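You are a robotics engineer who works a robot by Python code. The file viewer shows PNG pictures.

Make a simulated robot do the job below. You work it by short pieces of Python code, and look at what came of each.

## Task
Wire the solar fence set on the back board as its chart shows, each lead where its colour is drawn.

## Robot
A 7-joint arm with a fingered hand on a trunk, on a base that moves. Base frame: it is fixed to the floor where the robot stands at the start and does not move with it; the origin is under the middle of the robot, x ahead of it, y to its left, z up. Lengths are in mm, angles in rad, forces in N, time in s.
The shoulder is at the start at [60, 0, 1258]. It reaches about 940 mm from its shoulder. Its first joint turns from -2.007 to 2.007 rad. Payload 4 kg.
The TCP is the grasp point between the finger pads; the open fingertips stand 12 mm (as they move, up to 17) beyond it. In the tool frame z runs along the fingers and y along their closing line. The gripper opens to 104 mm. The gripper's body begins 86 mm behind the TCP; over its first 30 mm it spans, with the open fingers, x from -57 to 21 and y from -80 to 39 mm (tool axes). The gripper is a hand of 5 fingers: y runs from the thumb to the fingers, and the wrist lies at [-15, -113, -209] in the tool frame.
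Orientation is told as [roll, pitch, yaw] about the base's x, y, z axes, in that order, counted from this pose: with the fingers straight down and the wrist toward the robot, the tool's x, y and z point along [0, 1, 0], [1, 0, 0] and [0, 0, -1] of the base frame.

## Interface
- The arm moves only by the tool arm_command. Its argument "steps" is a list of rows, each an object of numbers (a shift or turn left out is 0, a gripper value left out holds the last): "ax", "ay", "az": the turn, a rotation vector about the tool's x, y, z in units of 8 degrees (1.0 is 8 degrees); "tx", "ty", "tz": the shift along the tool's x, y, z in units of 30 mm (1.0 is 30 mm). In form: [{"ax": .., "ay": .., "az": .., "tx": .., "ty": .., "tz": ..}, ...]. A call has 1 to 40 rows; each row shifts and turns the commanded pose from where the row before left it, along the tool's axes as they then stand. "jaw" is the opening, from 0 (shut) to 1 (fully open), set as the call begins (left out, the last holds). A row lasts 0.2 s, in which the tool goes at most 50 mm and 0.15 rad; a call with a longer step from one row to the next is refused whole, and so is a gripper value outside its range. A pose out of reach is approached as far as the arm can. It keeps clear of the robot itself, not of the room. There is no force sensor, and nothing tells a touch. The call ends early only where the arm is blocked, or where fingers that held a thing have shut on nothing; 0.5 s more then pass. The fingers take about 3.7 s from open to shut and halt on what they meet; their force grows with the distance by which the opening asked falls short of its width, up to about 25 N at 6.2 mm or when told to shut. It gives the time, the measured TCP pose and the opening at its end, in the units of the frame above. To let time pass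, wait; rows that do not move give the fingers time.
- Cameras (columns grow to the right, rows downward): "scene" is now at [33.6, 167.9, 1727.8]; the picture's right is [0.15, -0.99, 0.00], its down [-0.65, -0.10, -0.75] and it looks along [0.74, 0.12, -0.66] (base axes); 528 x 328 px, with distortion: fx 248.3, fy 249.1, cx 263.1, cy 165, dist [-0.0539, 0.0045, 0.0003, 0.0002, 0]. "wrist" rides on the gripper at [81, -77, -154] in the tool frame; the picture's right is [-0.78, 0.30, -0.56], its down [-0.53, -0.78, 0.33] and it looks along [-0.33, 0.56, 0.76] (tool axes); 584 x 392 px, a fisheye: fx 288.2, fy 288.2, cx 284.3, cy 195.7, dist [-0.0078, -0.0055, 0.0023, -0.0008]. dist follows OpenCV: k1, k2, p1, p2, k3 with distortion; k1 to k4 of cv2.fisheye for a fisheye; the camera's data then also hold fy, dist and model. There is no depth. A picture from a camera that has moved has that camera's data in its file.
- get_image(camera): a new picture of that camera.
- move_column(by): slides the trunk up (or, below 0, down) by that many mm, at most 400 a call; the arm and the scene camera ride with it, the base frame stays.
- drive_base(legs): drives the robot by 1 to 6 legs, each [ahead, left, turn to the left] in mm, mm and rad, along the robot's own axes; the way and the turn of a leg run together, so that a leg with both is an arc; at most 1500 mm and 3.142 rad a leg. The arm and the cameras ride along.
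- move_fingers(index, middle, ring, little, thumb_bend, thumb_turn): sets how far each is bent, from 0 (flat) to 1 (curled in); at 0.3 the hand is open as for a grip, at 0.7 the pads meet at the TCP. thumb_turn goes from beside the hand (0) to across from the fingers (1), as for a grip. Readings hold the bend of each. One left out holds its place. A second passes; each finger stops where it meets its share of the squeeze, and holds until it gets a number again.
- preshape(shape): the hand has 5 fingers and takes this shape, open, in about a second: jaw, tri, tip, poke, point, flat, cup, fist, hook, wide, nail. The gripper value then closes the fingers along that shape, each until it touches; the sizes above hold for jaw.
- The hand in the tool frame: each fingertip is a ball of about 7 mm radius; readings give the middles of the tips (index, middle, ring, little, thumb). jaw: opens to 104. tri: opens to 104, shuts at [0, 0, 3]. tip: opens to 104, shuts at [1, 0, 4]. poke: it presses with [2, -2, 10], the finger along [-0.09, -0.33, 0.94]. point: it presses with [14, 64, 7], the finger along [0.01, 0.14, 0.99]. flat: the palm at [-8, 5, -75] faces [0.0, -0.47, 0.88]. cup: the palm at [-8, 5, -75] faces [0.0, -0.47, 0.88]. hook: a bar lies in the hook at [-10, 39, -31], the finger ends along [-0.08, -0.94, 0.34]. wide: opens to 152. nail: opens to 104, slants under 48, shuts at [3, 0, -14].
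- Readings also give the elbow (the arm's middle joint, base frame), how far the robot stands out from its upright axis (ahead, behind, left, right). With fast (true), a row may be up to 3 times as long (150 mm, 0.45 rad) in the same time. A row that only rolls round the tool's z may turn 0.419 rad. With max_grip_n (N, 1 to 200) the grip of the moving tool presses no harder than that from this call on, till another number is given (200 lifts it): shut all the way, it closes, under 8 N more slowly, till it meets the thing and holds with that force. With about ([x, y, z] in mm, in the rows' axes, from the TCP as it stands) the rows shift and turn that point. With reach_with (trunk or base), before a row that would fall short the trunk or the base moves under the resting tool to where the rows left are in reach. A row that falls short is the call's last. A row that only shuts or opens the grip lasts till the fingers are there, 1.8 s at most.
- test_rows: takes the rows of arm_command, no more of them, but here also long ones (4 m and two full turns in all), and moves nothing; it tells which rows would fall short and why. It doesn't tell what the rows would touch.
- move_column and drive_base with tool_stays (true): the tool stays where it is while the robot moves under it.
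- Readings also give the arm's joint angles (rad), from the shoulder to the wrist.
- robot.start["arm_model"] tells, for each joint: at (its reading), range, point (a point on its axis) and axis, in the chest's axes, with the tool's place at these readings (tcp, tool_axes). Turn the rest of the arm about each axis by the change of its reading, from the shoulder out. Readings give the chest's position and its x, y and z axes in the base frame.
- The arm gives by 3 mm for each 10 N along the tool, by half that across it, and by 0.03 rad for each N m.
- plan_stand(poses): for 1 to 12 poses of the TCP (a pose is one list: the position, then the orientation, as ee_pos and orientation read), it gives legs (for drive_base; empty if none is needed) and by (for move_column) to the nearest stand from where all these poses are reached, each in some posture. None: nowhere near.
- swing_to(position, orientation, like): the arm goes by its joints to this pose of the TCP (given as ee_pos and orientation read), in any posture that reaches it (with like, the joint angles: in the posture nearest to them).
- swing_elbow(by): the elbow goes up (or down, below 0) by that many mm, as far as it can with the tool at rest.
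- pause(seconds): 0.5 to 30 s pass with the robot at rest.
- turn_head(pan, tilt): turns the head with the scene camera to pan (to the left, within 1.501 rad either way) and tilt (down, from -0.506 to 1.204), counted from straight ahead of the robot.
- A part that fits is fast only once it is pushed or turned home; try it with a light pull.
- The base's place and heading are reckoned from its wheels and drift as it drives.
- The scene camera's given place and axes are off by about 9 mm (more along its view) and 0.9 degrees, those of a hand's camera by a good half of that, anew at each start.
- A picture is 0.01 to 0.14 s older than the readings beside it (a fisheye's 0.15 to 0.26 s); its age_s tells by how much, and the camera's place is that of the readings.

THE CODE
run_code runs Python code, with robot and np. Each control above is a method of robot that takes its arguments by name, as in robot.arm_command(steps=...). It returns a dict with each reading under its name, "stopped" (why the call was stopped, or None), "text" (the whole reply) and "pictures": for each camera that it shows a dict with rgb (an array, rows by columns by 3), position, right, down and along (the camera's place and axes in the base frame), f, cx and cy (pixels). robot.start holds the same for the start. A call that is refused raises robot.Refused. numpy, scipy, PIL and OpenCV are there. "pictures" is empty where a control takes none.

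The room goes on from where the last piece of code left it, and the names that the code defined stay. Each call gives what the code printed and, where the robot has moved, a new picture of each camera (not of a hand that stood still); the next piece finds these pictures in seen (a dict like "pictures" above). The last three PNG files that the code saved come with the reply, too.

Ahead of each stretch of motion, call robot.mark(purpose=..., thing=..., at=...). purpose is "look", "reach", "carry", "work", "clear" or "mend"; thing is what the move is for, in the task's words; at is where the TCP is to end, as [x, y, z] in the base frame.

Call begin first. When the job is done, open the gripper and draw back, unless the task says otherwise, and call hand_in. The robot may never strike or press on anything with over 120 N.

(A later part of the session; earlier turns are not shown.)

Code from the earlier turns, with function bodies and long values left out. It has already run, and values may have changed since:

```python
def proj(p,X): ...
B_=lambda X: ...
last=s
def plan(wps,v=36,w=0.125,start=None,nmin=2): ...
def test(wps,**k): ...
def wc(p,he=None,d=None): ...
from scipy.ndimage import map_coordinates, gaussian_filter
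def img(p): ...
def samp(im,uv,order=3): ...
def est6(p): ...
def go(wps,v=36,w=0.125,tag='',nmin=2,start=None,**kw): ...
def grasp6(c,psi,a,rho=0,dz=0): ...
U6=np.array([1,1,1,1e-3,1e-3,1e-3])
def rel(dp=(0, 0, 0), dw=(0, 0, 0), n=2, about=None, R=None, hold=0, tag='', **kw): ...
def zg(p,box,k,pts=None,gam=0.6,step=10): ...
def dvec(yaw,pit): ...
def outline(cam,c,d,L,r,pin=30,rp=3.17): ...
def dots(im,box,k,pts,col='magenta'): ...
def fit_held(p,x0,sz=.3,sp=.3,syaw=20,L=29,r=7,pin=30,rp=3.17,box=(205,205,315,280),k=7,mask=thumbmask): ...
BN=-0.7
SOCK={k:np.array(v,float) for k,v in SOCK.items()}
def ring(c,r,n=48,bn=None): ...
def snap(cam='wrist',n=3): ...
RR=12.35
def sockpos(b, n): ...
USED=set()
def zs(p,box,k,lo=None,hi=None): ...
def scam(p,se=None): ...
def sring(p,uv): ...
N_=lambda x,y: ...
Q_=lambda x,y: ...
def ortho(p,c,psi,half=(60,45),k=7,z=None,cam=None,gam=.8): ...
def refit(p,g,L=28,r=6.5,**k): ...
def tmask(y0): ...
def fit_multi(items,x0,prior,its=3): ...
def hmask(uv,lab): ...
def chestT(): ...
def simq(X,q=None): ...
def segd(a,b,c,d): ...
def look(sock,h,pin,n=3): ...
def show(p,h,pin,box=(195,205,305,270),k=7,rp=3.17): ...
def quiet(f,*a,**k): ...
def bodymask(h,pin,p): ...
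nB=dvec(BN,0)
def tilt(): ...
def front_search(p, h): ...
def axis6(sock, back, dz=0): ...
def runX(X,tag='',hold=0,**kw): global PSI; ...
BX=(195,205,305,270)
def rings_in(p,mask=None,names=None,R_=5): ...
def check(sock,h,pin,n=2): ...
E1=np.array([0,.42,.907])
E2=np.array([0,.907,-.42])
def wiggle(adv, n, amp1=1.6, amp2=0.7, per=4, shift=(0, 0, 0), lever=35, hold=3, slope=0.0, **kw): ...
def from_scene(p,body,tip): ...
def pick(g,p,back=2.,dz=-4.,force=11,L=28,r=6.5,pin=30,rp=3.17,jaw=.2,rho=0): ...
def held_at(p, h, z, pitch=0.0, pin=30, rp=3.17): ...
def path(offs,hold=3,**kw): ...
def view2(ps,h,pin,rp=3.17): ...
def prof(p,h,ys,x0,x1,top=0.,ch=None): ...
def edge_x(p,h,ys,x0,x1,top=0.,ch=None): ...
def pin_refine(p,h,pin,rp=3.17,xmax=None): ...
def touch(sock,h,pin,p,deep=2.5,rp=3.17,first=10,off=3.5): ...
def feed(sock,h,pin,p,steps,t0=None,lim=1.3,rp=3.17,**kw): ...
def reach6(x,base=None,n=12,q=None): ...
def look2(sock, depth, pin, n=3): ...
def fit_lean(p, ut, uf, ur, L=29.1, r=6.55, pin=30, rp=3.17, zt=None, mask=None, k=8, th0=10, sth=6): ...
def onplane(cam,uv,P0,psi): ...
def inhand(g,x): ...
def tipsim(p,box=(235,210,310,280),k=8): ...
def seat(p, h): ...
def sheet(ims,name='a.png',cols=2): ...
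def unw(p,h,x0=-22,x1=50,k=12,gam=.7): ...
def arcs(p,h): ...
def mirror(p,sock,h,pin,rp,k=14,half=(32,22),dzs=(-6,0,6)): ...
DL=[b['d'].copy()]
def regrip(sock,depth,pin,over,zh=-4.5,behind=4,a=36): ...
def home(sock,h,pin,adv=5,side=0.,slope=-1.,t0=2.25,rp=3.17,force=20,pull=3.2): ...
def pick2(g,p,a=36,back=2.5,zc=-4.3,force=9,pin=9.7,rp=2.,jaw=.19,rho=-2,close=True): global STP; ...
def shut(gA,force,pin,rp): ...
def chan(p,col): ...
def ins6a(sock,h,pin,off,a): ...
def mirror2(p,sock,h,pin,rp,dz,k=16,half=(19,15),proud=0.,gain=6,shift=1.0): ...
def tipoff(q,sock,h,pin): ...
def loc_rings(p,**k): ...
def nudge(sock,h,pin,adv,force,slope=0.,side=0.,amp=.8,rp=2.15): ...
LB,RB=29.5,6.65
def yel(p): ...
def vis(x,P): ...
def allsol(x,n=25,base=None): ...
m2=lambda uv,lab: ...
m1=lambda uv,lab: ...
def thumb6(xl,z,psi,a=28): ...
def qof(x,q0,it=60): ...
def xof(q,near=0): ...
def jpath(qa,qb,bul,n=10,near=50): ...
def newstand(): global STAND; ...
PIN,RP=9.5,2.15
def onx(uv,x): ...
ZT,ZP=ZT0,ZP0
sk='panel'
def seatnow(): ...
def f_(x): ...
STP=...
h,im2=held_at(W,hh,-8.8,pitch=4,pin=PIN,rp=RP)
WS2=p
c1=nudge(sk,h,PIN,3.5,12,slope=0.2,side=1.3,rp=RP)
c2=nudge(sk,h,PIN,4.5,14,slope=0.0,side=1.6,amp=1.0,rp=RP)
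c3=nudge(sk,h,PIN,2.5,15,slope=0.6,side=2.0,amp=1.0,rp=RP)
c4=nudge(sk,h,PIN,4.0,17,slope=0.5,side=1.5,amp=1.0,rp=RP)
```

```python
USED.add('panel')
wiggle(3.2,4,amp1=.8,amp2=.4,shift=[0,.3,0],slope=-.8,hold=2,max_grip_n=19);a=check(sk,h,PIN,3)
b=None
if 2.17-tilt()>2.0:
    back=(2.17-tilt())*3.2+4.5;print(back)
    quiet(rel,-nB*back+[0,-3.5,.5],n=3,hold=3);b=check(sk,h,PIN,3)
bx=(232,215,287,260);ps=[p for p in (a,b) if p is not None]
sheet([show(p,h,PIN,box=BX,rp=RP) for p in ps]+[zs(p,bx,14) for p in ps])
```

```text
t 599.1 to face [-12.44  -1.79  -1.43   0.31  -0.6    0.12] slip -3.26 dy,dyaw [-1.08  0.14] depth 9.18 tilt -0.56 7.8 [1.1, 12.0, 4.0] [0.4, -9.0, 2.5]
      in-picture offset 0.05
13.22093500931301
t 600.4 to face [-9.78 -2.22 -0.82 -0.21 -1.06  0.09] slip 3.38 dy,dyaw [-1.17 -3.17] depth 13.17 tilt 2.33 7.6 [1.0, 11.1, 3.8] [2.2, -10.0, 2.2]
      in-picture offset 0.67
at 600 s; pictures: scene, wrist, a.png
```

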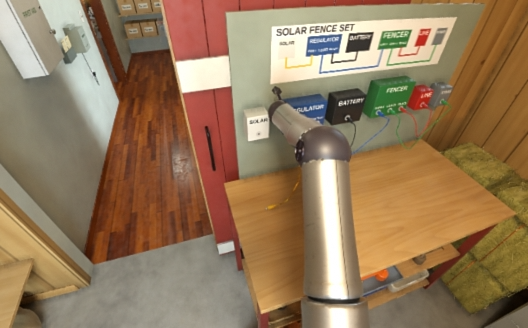

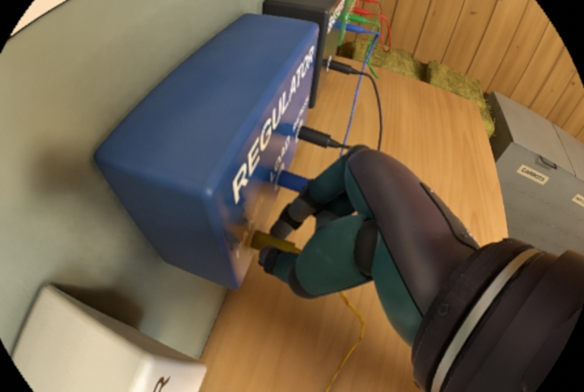

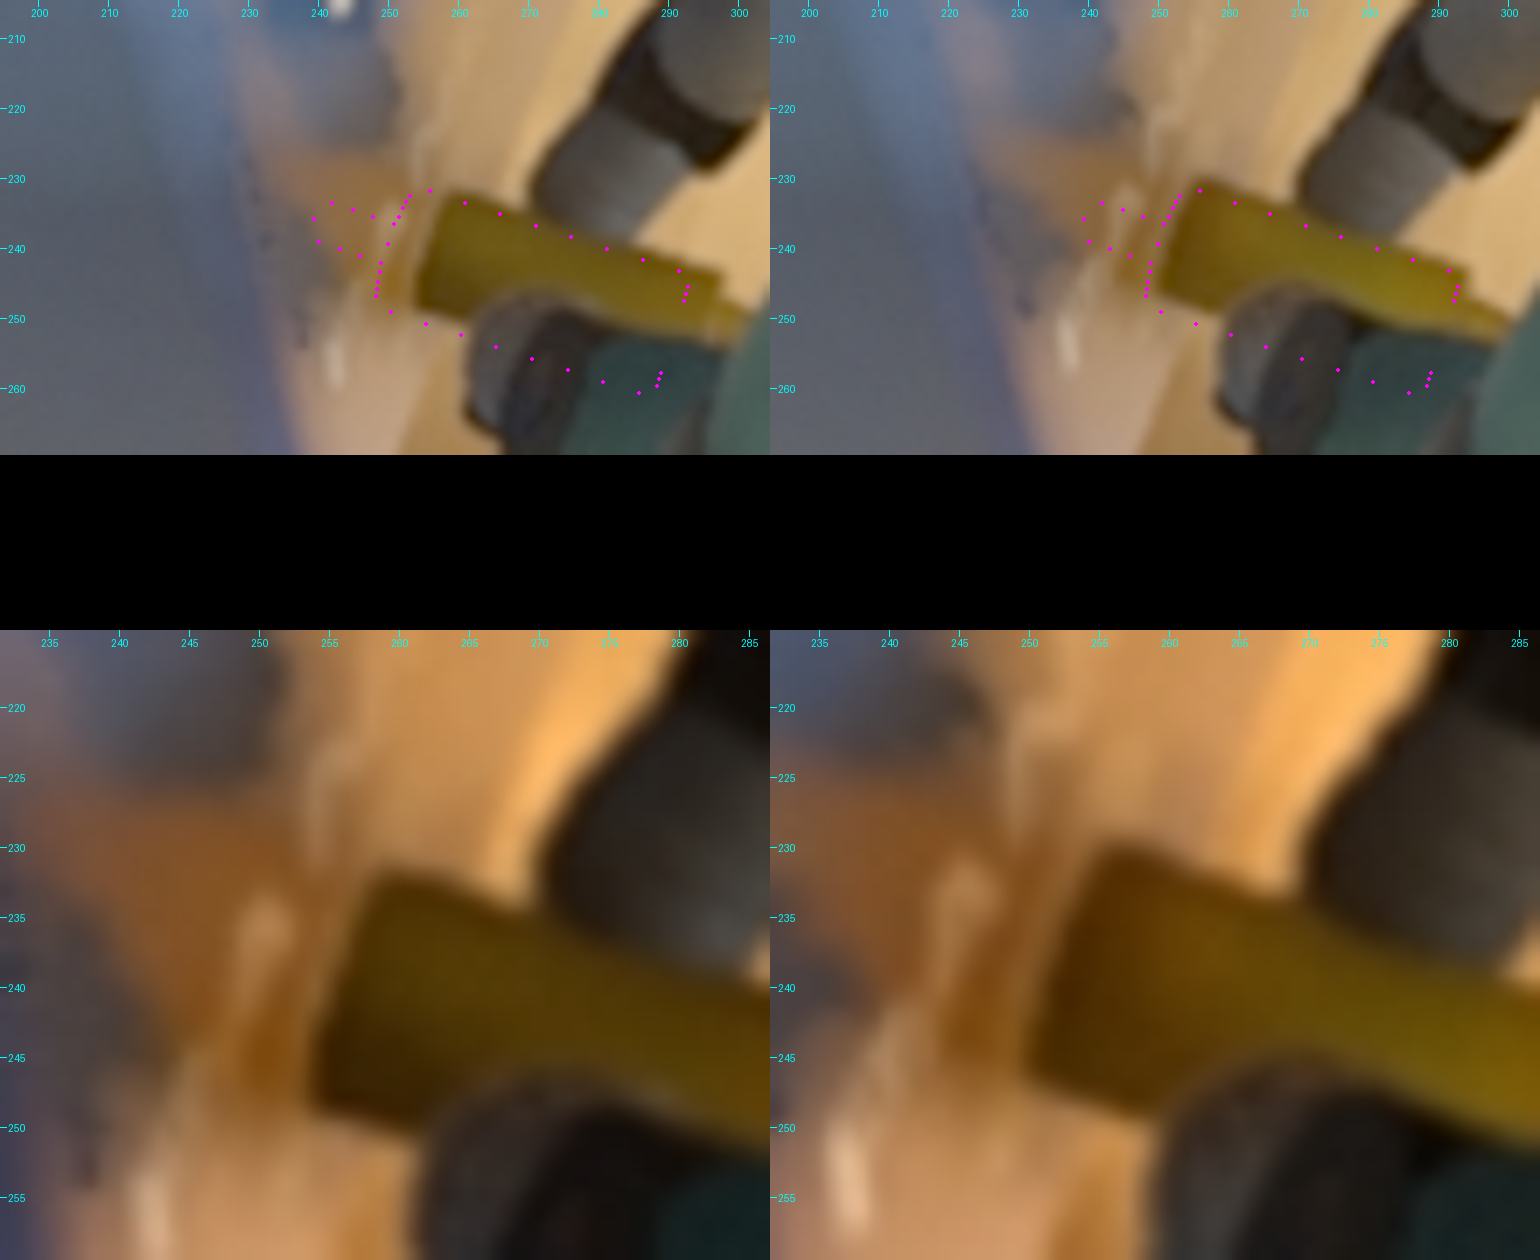

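```python
quiet(rel,-nB*3.6+[0,-1.2,0],n=2,hold=2);b2=check(sk,h,PIN,3)
S=snap('scene',5)
sheet([zs(p,bx,14) for p in (b,b2)]+[zg(S,(255,190,305,222),16,gam=.9)])
```

```text
t 601.3 to face [-7.11 -2.05  0.75 -0.3  -1.13 -0.03] slip 0.54 dy,dyaw [-1.18 -4.11] depth 7.64 tilt 3.66 7.5 [1.0, 11.1, 3.8] [3.9, -9.7, 2.5]
      in-picture offset 1.21
at 601 s; pictures: scene, wrist, a.png
```

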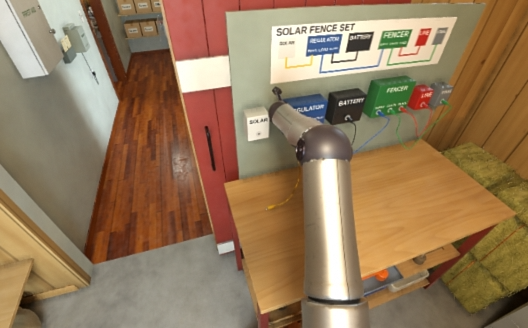

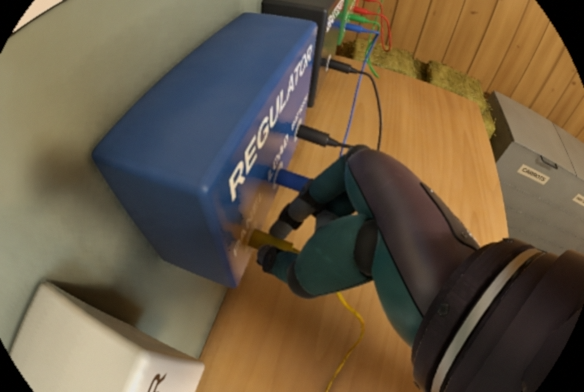

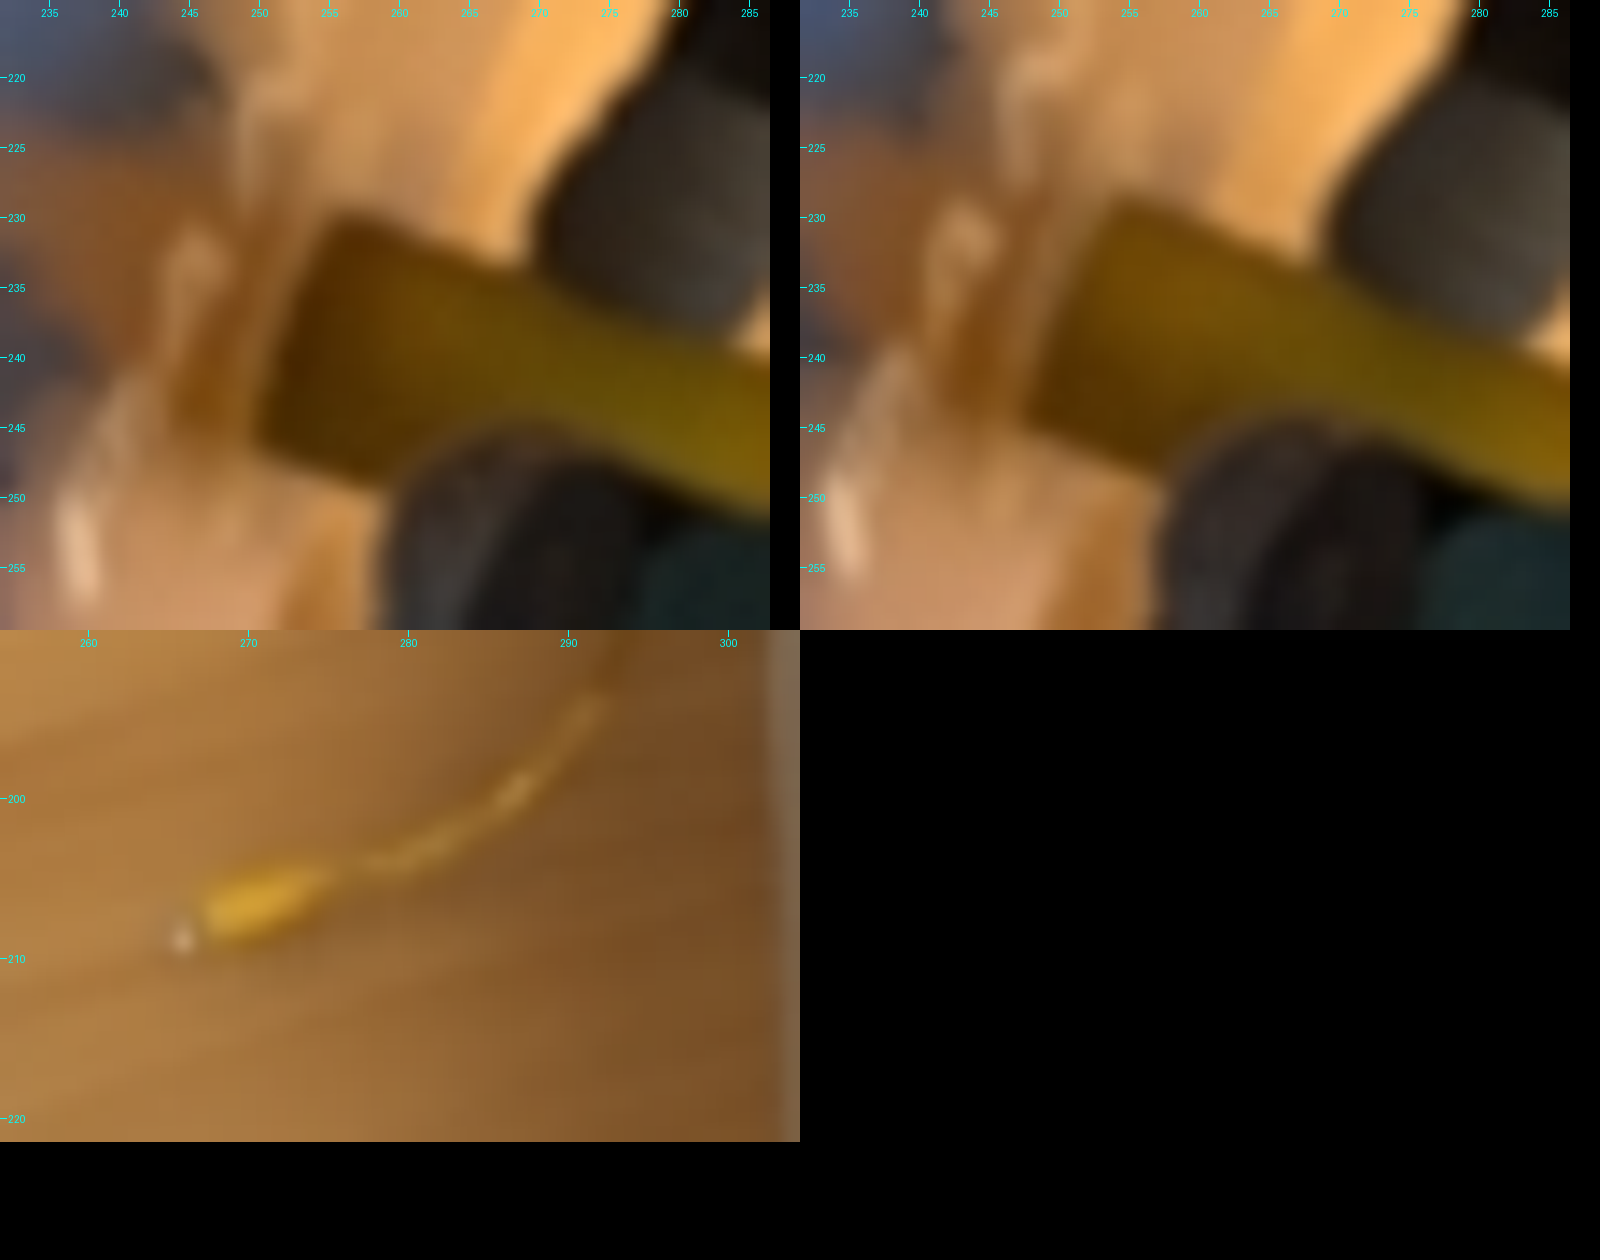

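```python
robot.mark(purpose='clear',thing='yellow plug in PANEL',at=B_(est6(b2)[:3]+[-70,20,42]).round().tolist())
quiet(rel,nB*4.0,n=1,hold=1)
quiet(rel,[0,0,0],n=1,hold=2,jaw=.23)
q=snap('wrist',6);q['d']=DL[0].copy();print(last['fingertips'][::4],tilt(),est6(q),est6(b))
sheet([zs(p,bx,14) for p in (a,b,q)]+[zg(q,(200,150,320,280),5)])
```

```text
[[0.0, 19.9, 3.8], [1.3, -20.4, 2.5]] 2.2462028720194755 [1058.965  292.53  1163.608    0.039   32.788    0.012] [1060.577  293.397 1166.866    0.087   33.058   -0.093]
at 604 s; pictures: scene, wrist, a.png
```

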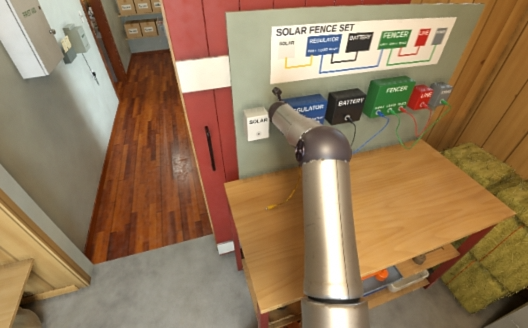

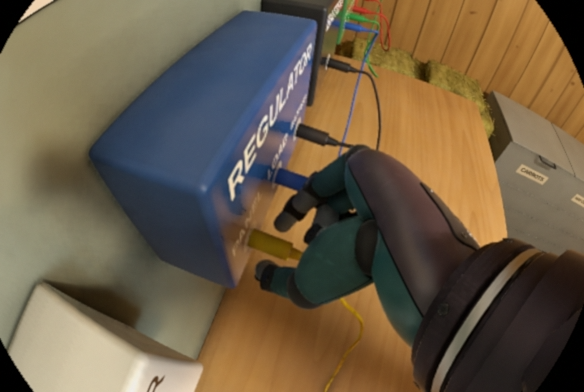

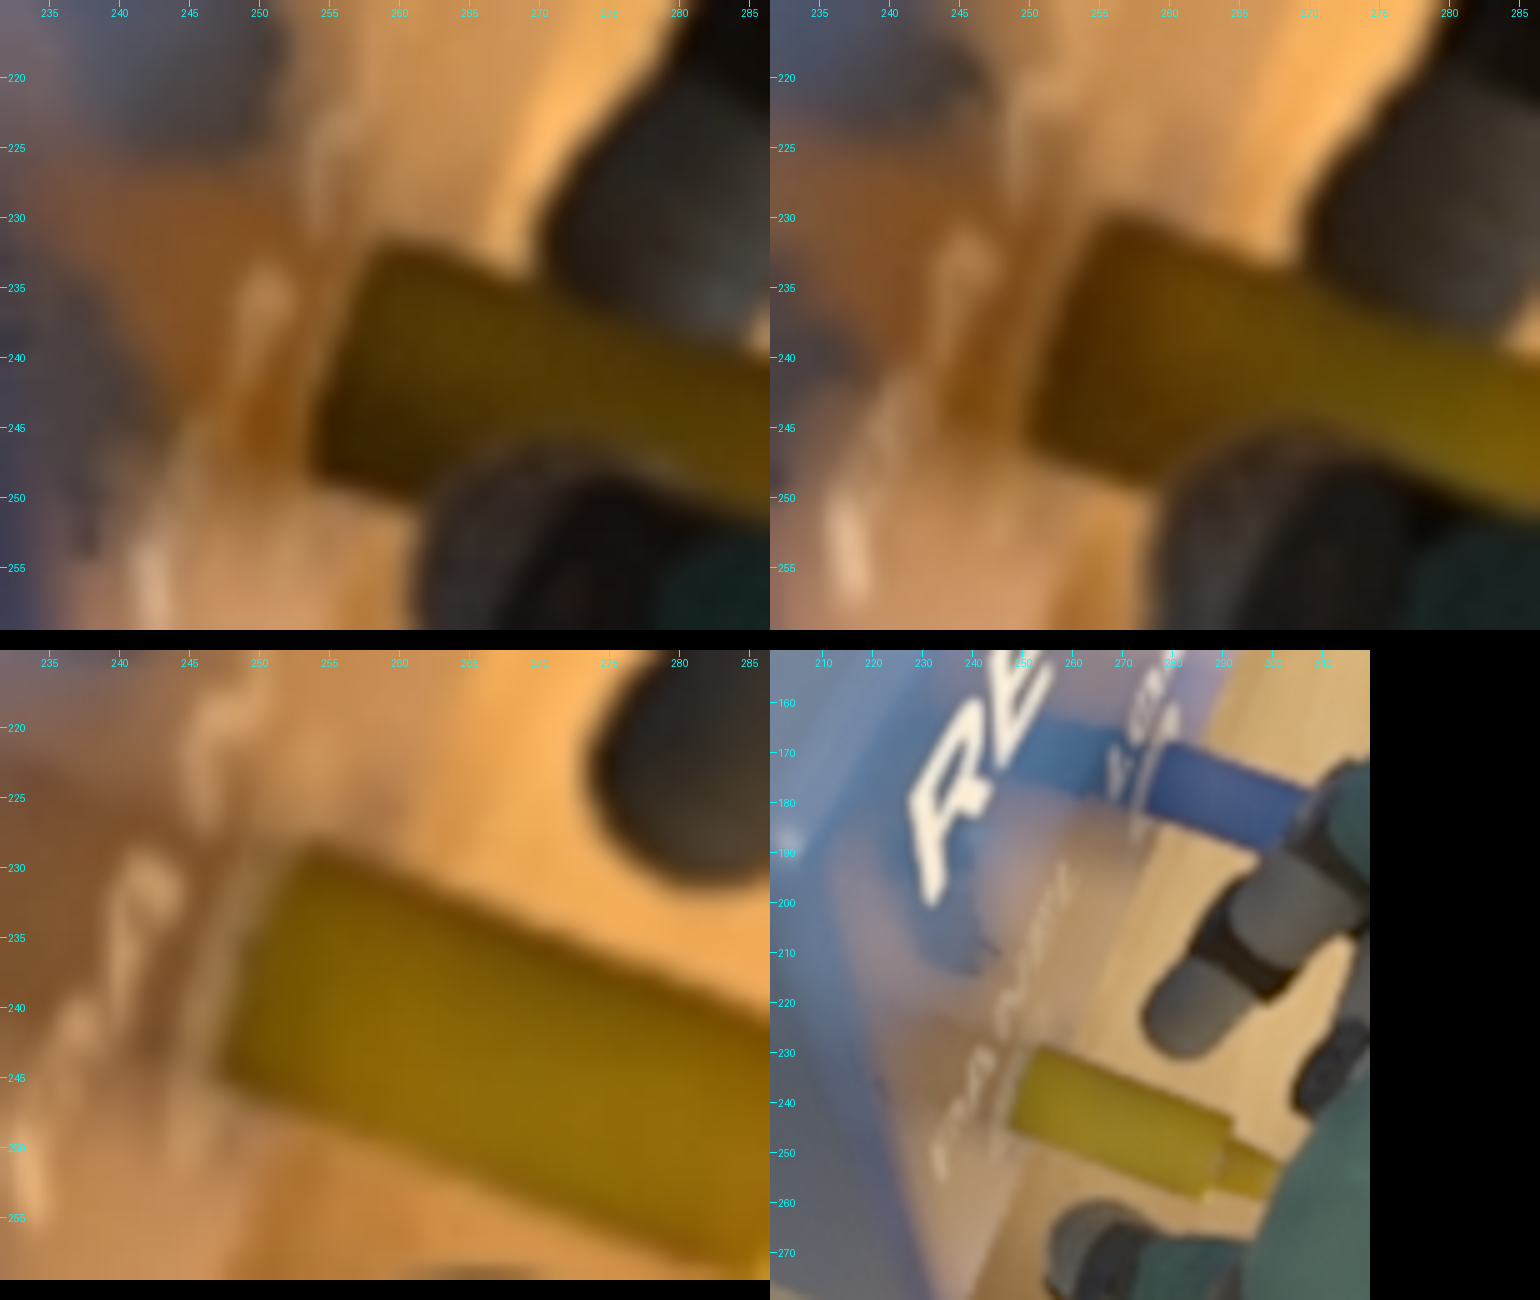

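```python
def lum(p,s=.6):
    g_=img(p)@np.array([.3,.59,.11]);return gaussian_filter(g_,s)-gaussian_filter(g_,3.5)
def face_pts(sock,vs,zs_,st=.6):
    V,Z=np.meshgrid(np.arange(*vs,st),np.arange(*zs_,st*2));return SOCK[sock]+V.ravel()[:,None]*dvec(BN+90,0)+Z.ravel()[:,None]*np.array([0,0,1.])
def align(p,ref,P,d0=None):
    t=samp(lum(ref,1.0)[...,None],proj(wc(ref),P),1)[:,0];t=(t-t.mean())/t.std();g_=lum(p)[...,None];d0=p.get('d',np.zeros(6)) if d0 is None else d0
    def sc(x):
        v=samp(g_,proj(wc(p,d=d0+np.r_[x[0]*nB+x[1]*E2,0,0,0]),P),1)[:,0];return -((v-v.mean())/v.std()*t).mean()
    Gd=[(i,j) for i in np.arange(-3,3.1,.5) for j in np.arange(-3,3.1,.5)];x=Gd[int(np.argmin([sc(x) for x in Gd]))]
    from scipy.optimize import minimize
    o=minimize(sc,x,method='Nelder-Mead',options=dict(initial_simplex=np.array(x)+[[0,0],[.3,0],[0,.3]],xatol=.02,fatol=1e-4));p['d']=d0+np.r_[o.x[0]*nB+o.x[1]*E2,0,0,0];return o.x.round(2),round(-o.fun,2)
def rear_gap(p,sock):
    c=wc(p);xs=np.arange(24,36,.05);out=[]
    for y in (-5.4,-4.8):
        P=SOCK[sock]-xs[:,None]*nB+y*E2+np.sqrt(RB**2-y*y)*E1*0
        v=samp(chan(p,'k'),proj(c,P))[:,0];out.append(xs[np.gradient(gaussian_filter(v,8)).argmin()])
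    return np.round(out,2)
Pf=face_pts('panel',(-26,26),(12,30))
ims=[]
for nme,p_ in dict(c4=c4,a=a,b=b,b2=b2,q=q).items():
    print(nme,align(p_,WS2,Pf),rear_gap(p_,'panel'))
    bx2=(228,210,305,262);ims.append(dots(dots(zs(p_,bx2,10),bx2,10,proj(wc(p_),ring(SOCK['panel'],RR))),bx2,10,outline(wc(p_),SOCK['panel']-LB/2*nB,nB,LB,RB,0.1,1),'cyan'))
sheet(ims[1:])
```

```text
c4 (array([0.12, 0.8 ]), np.float64(0.76)) [30.2  30.25]
a (array([0.2 , 0.35]), np.float64(0.71)) [29.8  29.85]
b (array([-0.55,  0.16]), np.float64(0.82)) [30.55 30.65]
b2 (array([0.69, 0.36]), np.float64(0.85)) [24.55 30.5 ]
q (array([-0.75,  0.02]), np.float64(0.88)) [30.6  31.05]
at 604 s; pictures: a.png
```

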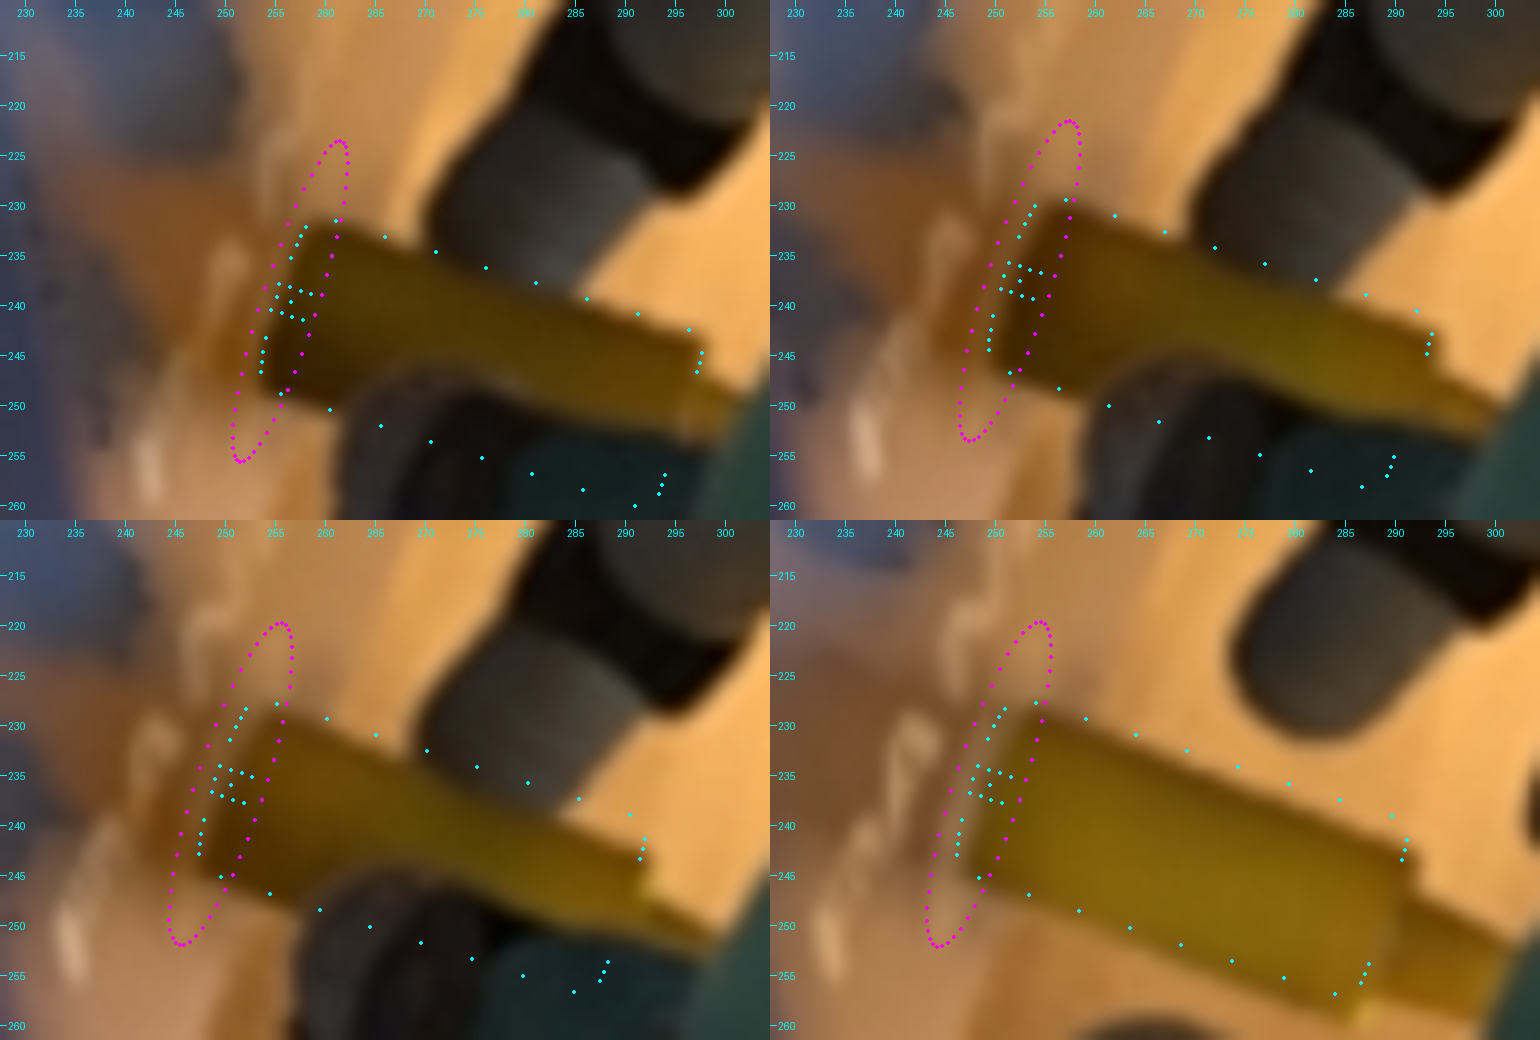

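```python
S=snap('scene',3);c0=est6(q)
y1=from_scene(S,(270.3,206.8),(266,208.3));print(y1, proj(scam(S),SOCK['solar']))
psi_=94.
hov=grasp6(y1[:3]+8*dvec(psi_+90,0)+2*dvec(psi_,0),psi_,22,dz=37)
xa=c0+[-72,20,44,0,0,0];xb=hov+[-25,15,130,-8,0,0]
qa,e=qof(xa,last['joint angles']);qb,e2=qof(xb,[.66,1.3,.58,1.1,.3,.4,-1.05]);print(qa,e,qb,e2)
JP_=jpath(qa,qb,[0.0,-.18,0,.38,0,0,0])
for x in JP_[::2]: print(x.round())
wps=[c0+[-14,0,30,0,0,0]]+JP_+[hov+[-4,4,55,-1,0,0],hov]
t=test(wps,v=30,start=c0);print(simq(plan(wps,start=c0)))
if 'would fall short' not in t['text']:
    robot.mark(purpose='reach',thing='yellow lead, second plug',at=B_(grasp6(y1[:3],psi_,24)[:3]).round().tolist())
    go(wps,v=30,start=c0,hold=3,jaw=.2)
    W=snap('wrist',5);S=snap('scene',2)
    g,i0=refit(W,np.r_[y1[:2],ZT+6.85,psi_,0],L=29,r=6.55,pin=PIN,rp=RP,mask=tmask(255),free=(1,.05))
    sheet([i0,zg(W,(180,170,400,330),4)])
```

```text
[932.943 424.949 868.7    95.59    0.   ] [258.551 133.54 ]
[ 0.327  0.754  0.199  1.241  2.075 -0.744 -0.939] 4.326839901601563e-06 [ 0.757  0.956  0.556  1.532  0.467  0.277 -0.76 ] 1.4307084093919786e-05
[ 986.  313. 1208.    0.   33.    0.]
[ 939.  341. 1158.   18.   26.   -5.]
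[ 907.  387. 1115.   37.   22.   -5.]
[ 887.  433. 1083.   56.   20.   -2.]
[ 885.  458. 1060.   73.   22.   -0.]
[ 900.  440. 1039.   86.   22.   -0.]
22 rows: every row is in reach
fingertips at the last pose, as now bent (base frame): [[552.0, 885.0, 903.0], [550.0, 849.0, 948.0], [559.0, 833.0, 950.0], [565.0, 822.0, 951.0], [520.0, 861.0, 905.0]]
(array([ 0.701,  1.323,  0.507,  1.218,  0.529,  0.37 , -1.068]), array([ 315.961,  548.527, 1261.07 ]), array([ 572.709,  326.521, 1346.551]), array([ 818.505,  324.565, 1097.361]))
t 608.7 pose [926.8 422.5 906.6  94.   21.8   0.1] gap 18.3 q [0.705, 1.325, 0.518, 1.218, 0.497, 0.365, -1.045] elbow [ 575.  323. 1347.] chest [ 263.  547. 1259.]
   err [ 1.53 -2.04 -2.34 -0.04 -0.17  0.11] tilt 1.97
plug [935.63 426.37  94.61  28.5    6.62] from [932.9 424.9  94. ] rms 0.27 42
at 609 s; pictures: scene, wrist, a.png
```

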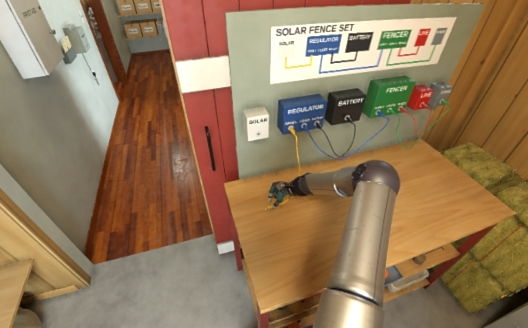

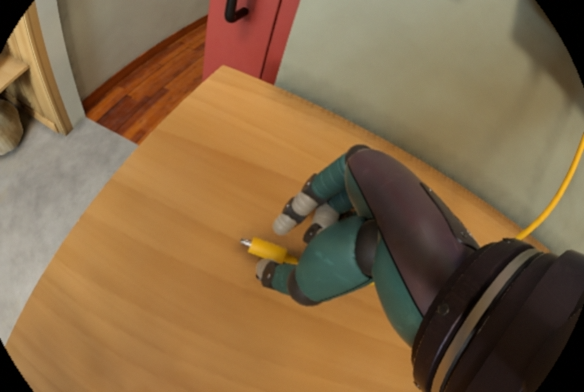

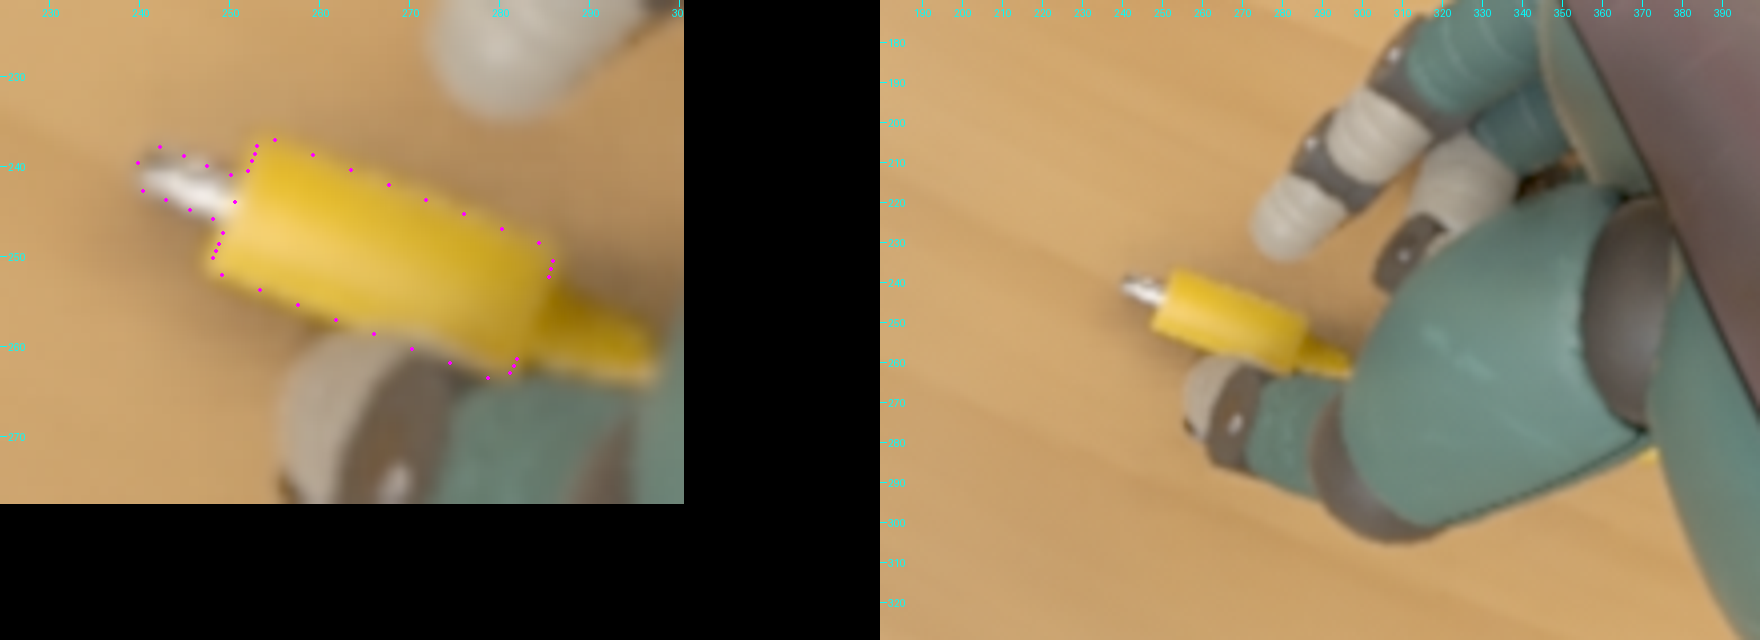

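```python
Wa,Wb,h=pick2(g,W,a=31,back=3.2,zc=-1.7,force=4,pin=PIN,rp=RP,jaw=.17,rho=-2.5)
```

```text
t 611.1 pose [936.7 419.1 872.   94.3  31.1  -2.6] gap 18.2 q [0.752, 1.525, 0.6, 1.012, 0.508, 0.527, -1.114] elbow [ 572.  304. 1274.] chest [ 262.  547. 1258.]
   err [ 0.41 -1.77  2.08 -0.36  0.05 -0.14] tilt 1.19
plug [935.7  425.42  94.54  29.54   6.62] from [935.6 426.4  94.6] rms 0.27 47
in hand before closing [ 6.8  1.  -4.1  0.2  5. ] [[0.2, 15.4, 3.5], [1.7, -18.0, 2.5]]
[936.699 419.117 873.668  94.297  31.006  -2.648] 1.0507643774131246
held [ 6.48  3.75 -2.76  2.9   5.05 28.62  6.46] rms 0.3 40 tip [30.36  4.96 -0.65]
seat -2.5 sep 24.4 along -3.0 skew 6.9
612.4 [0.67, 0.97, 0.99, 1.0, 0.67, 1.0] 4.9 [[2.7, -9.1, -2.6], [4.3, 15.2, -2.4]]
at 612 s; pictures: scene, wrist, a.png
```

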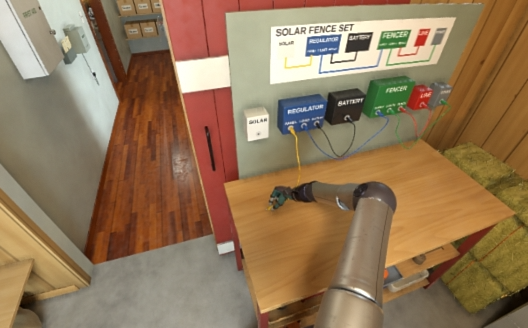

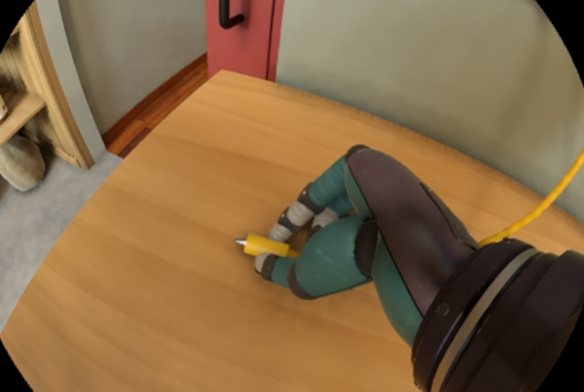

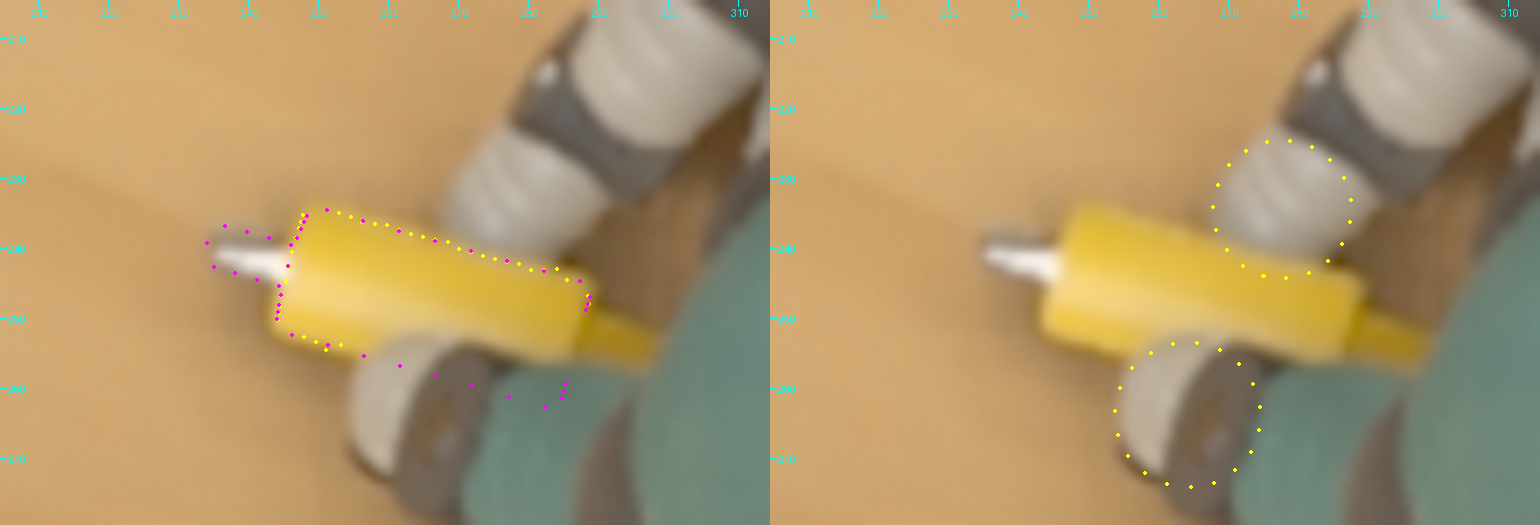

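```python
sk='solar'
robot.mark(purpose='carry',thing='yellow lead, second plug to SOLAR',at=B_(axis6(sk,25)[:3]).round().tolist())
N6=STP+[1,0,22,-3,0,2.5]
go([N6],v=7,start=STP,hold=0);STP=N6
W1=snap('wrist',2)
quiet(rel,[0,0,0],n=1,hold=2,jaw=0.0,max_grip_n=10)
W2=snap('wrist',3)
ims=[]
for p in (W1,W2):
    hh,im=fit_held(p,h,L=29,r=6.55,pin=PIN,rp=RP,mask=hmask);seat(p,hh);ims+=[im,tipsim(p,(205,205,315,280),7)]
sheet(ims)
wps=[[950,425,985,58,29,0],[980,431,1105,16,34,0],[1018,431,1167,0,37,0]]
t=test(wps,v=22,w=.1,start=STP);print(simq(plan(wps,start=STP)))
```

```text
t 613.8 pose [935.7 421.9 892.1  91.6  31.1  -0.5] gap 6.2 q [0.731, 1.447, 0.548, 1.077, 0.564, 0.496, -1.054] elbow [ 575.  313. 1304.] chest [ 263.  547. 1260.]
   err [-1.57  1.07  0.18 -0.05  0.11 -0.46] tilt 1.91
held [ 5.61  4.04 -2.78  6.33  5.05 28.8   6.56] rms 0.27 40 tip [29.37  6.67 -0.67]
seat -3.9 sep 23.1 along -2.7 skew 2.8
613.8 [0.66, 0.97, 0.99, 1.0, 0.66, 1.0] 6.2 [[3.8, -9.3, -3.4], [2.3, 13.7, -2.5]]
held [ 5.83  3.31 -2.79  6.21  5.06 28.79  6.48] rms 0.42 41 tip [29.59  5.9  -0.67]
seat -3.2 sep 23.7 along -3.1 skew 3.9
614.4 [0.65, 0.98, 1.0, 1.0, 0.67, 1.0] 3.8 [[3.4, -10.0, -3.3], [2.3, 13.7, -2.5]]
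19 rows: every row is in reach
fingertips at the last pose, as now bent (base frame): [[616.0, 923.0, 1164.0], [572.0, 910.0, 1206.0], [556.0, 902.0, 1201.0], [545.0, 896.0, 1199.0], [601.0, 943.0, 1165.0]]
(array([ 0.406,  0.96 ,  0.753,  1.248,  1.513, -1.088, -0.542]), array([ 315.857,  546.936, 1260.081]), array([ 578.134,  430.287, 1460.342]), array([ 880.123,  544.443, 1325.055]))
at 614 s; pictures: scene, wrist, a.png
```

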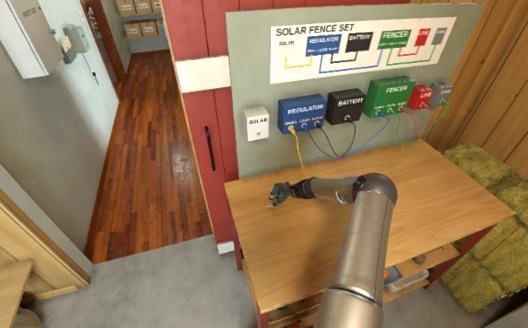

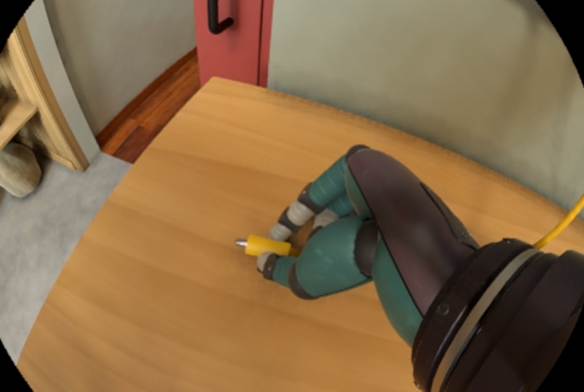

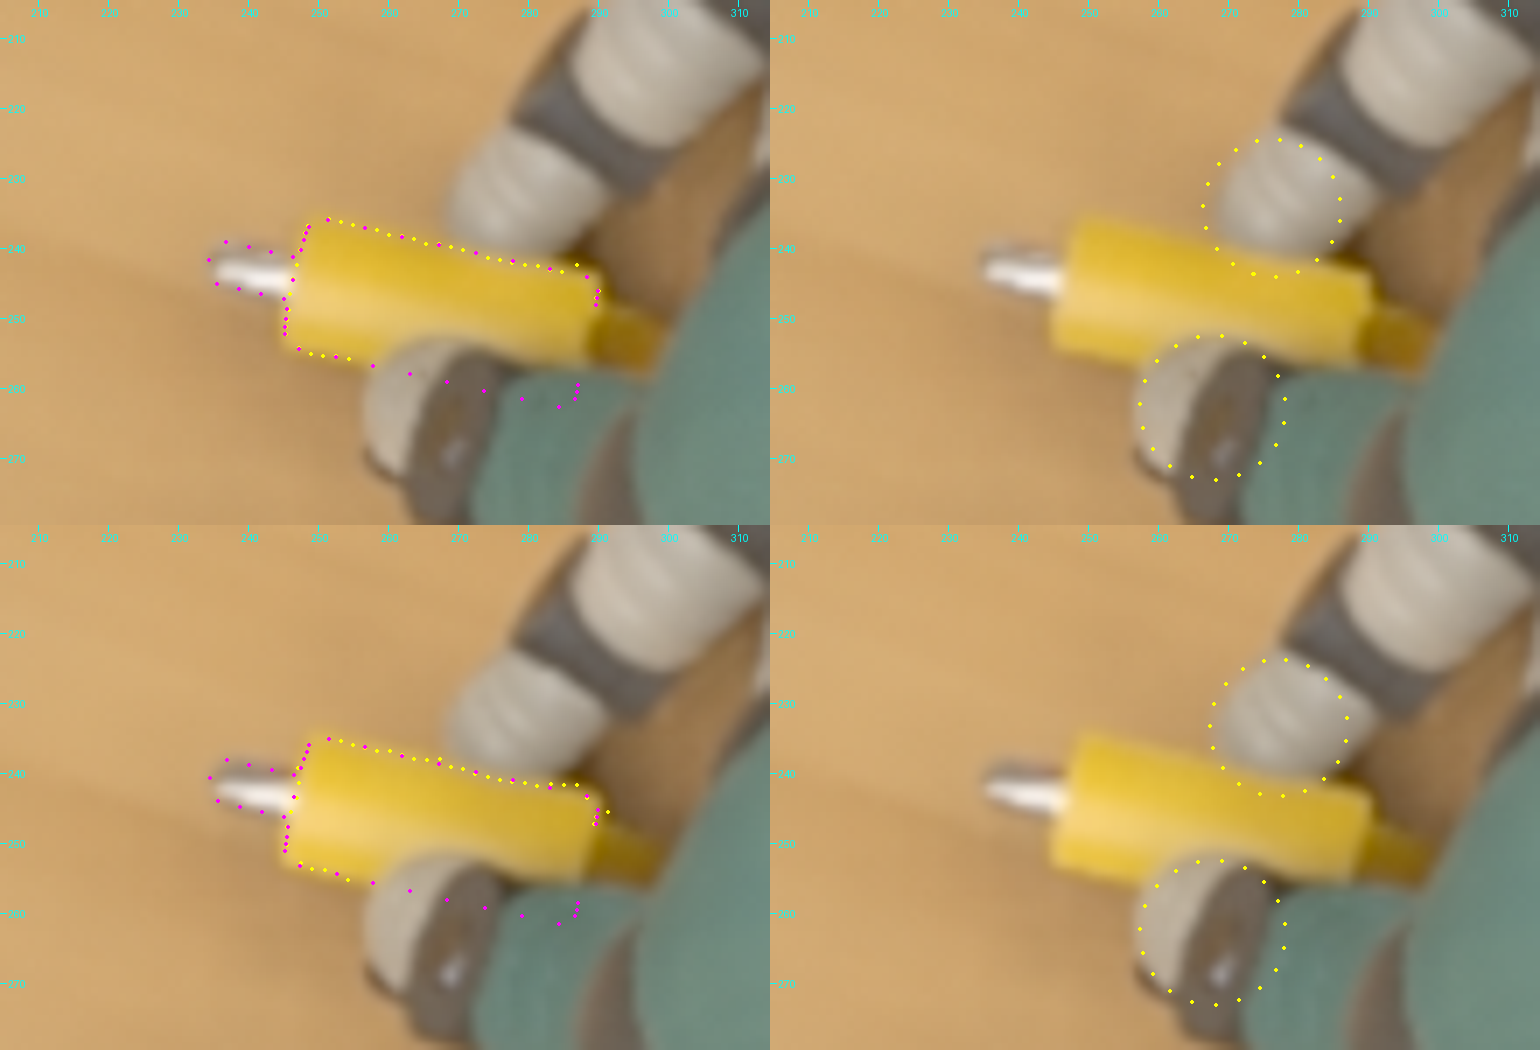

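```python
h=hh.copy()
wps=[[950,423,985,56,29,0],[980,429,1105,13,34,0],[1018,431,1167,-4,37,0]]
go(wps,v=22,w=.1,start=STP,hold=3);STP=np.array(wps[-1],float)
W=snap('wrist',8)
hh,im=fit_held(W,h,L=29,r=6.55,pin=PIN,rp=RP,mask=hmask);seat(W,hh)
h,im2=held_at(W,hh,-9.8,pitch=7,pin=PIN,rp=RP)
uv=proj(wc(W),SOCK['solar']);bs=(int(uv[0]-22),int(uv[1]-22),int(uv[0]+22),int(uv[1]+22))
sheet([im,zg(W,(140,175,305,275),6,gam=1),dots(zs(W,bs,14),bs,14,proj(wc(W),ring(SOCK['solar'],RR))),mirror(W,sk,h,PIN,RP)])
```

```text
t 618.9 pose [1017.4  431.9 1165.4   -4.1   37.2   -0.1] gap 4.2 q [0.401, 0.993, 0.798, 1.22, 1.487, -1.18, -0.503] elbow [ 590.  426. 1451.] chest [ 263.  548. 1260.]
   err [-0.64  0.95 -1.6  -0.13  0.24 -0.06] tilt 2.19
held [ 6.59  3.18 -2.81  0.94  5.1  28.99  6.19] rms 0.25 40 tip [30.5   3.58 -0.68]
seat -2.0 sep 23.0 along -2.7 skew -1.1
held [ 8.05  0.13 -9.8   1.93  7.   30.18  6.4 ] rms 0.22 41 tip [32.11  0.94 -6.84]
-6 [168.4 221. ]
0 [162.5 219.5]
6 [156.4 217.8]
at 619 s; pictures: scene, wrist, a.png
```

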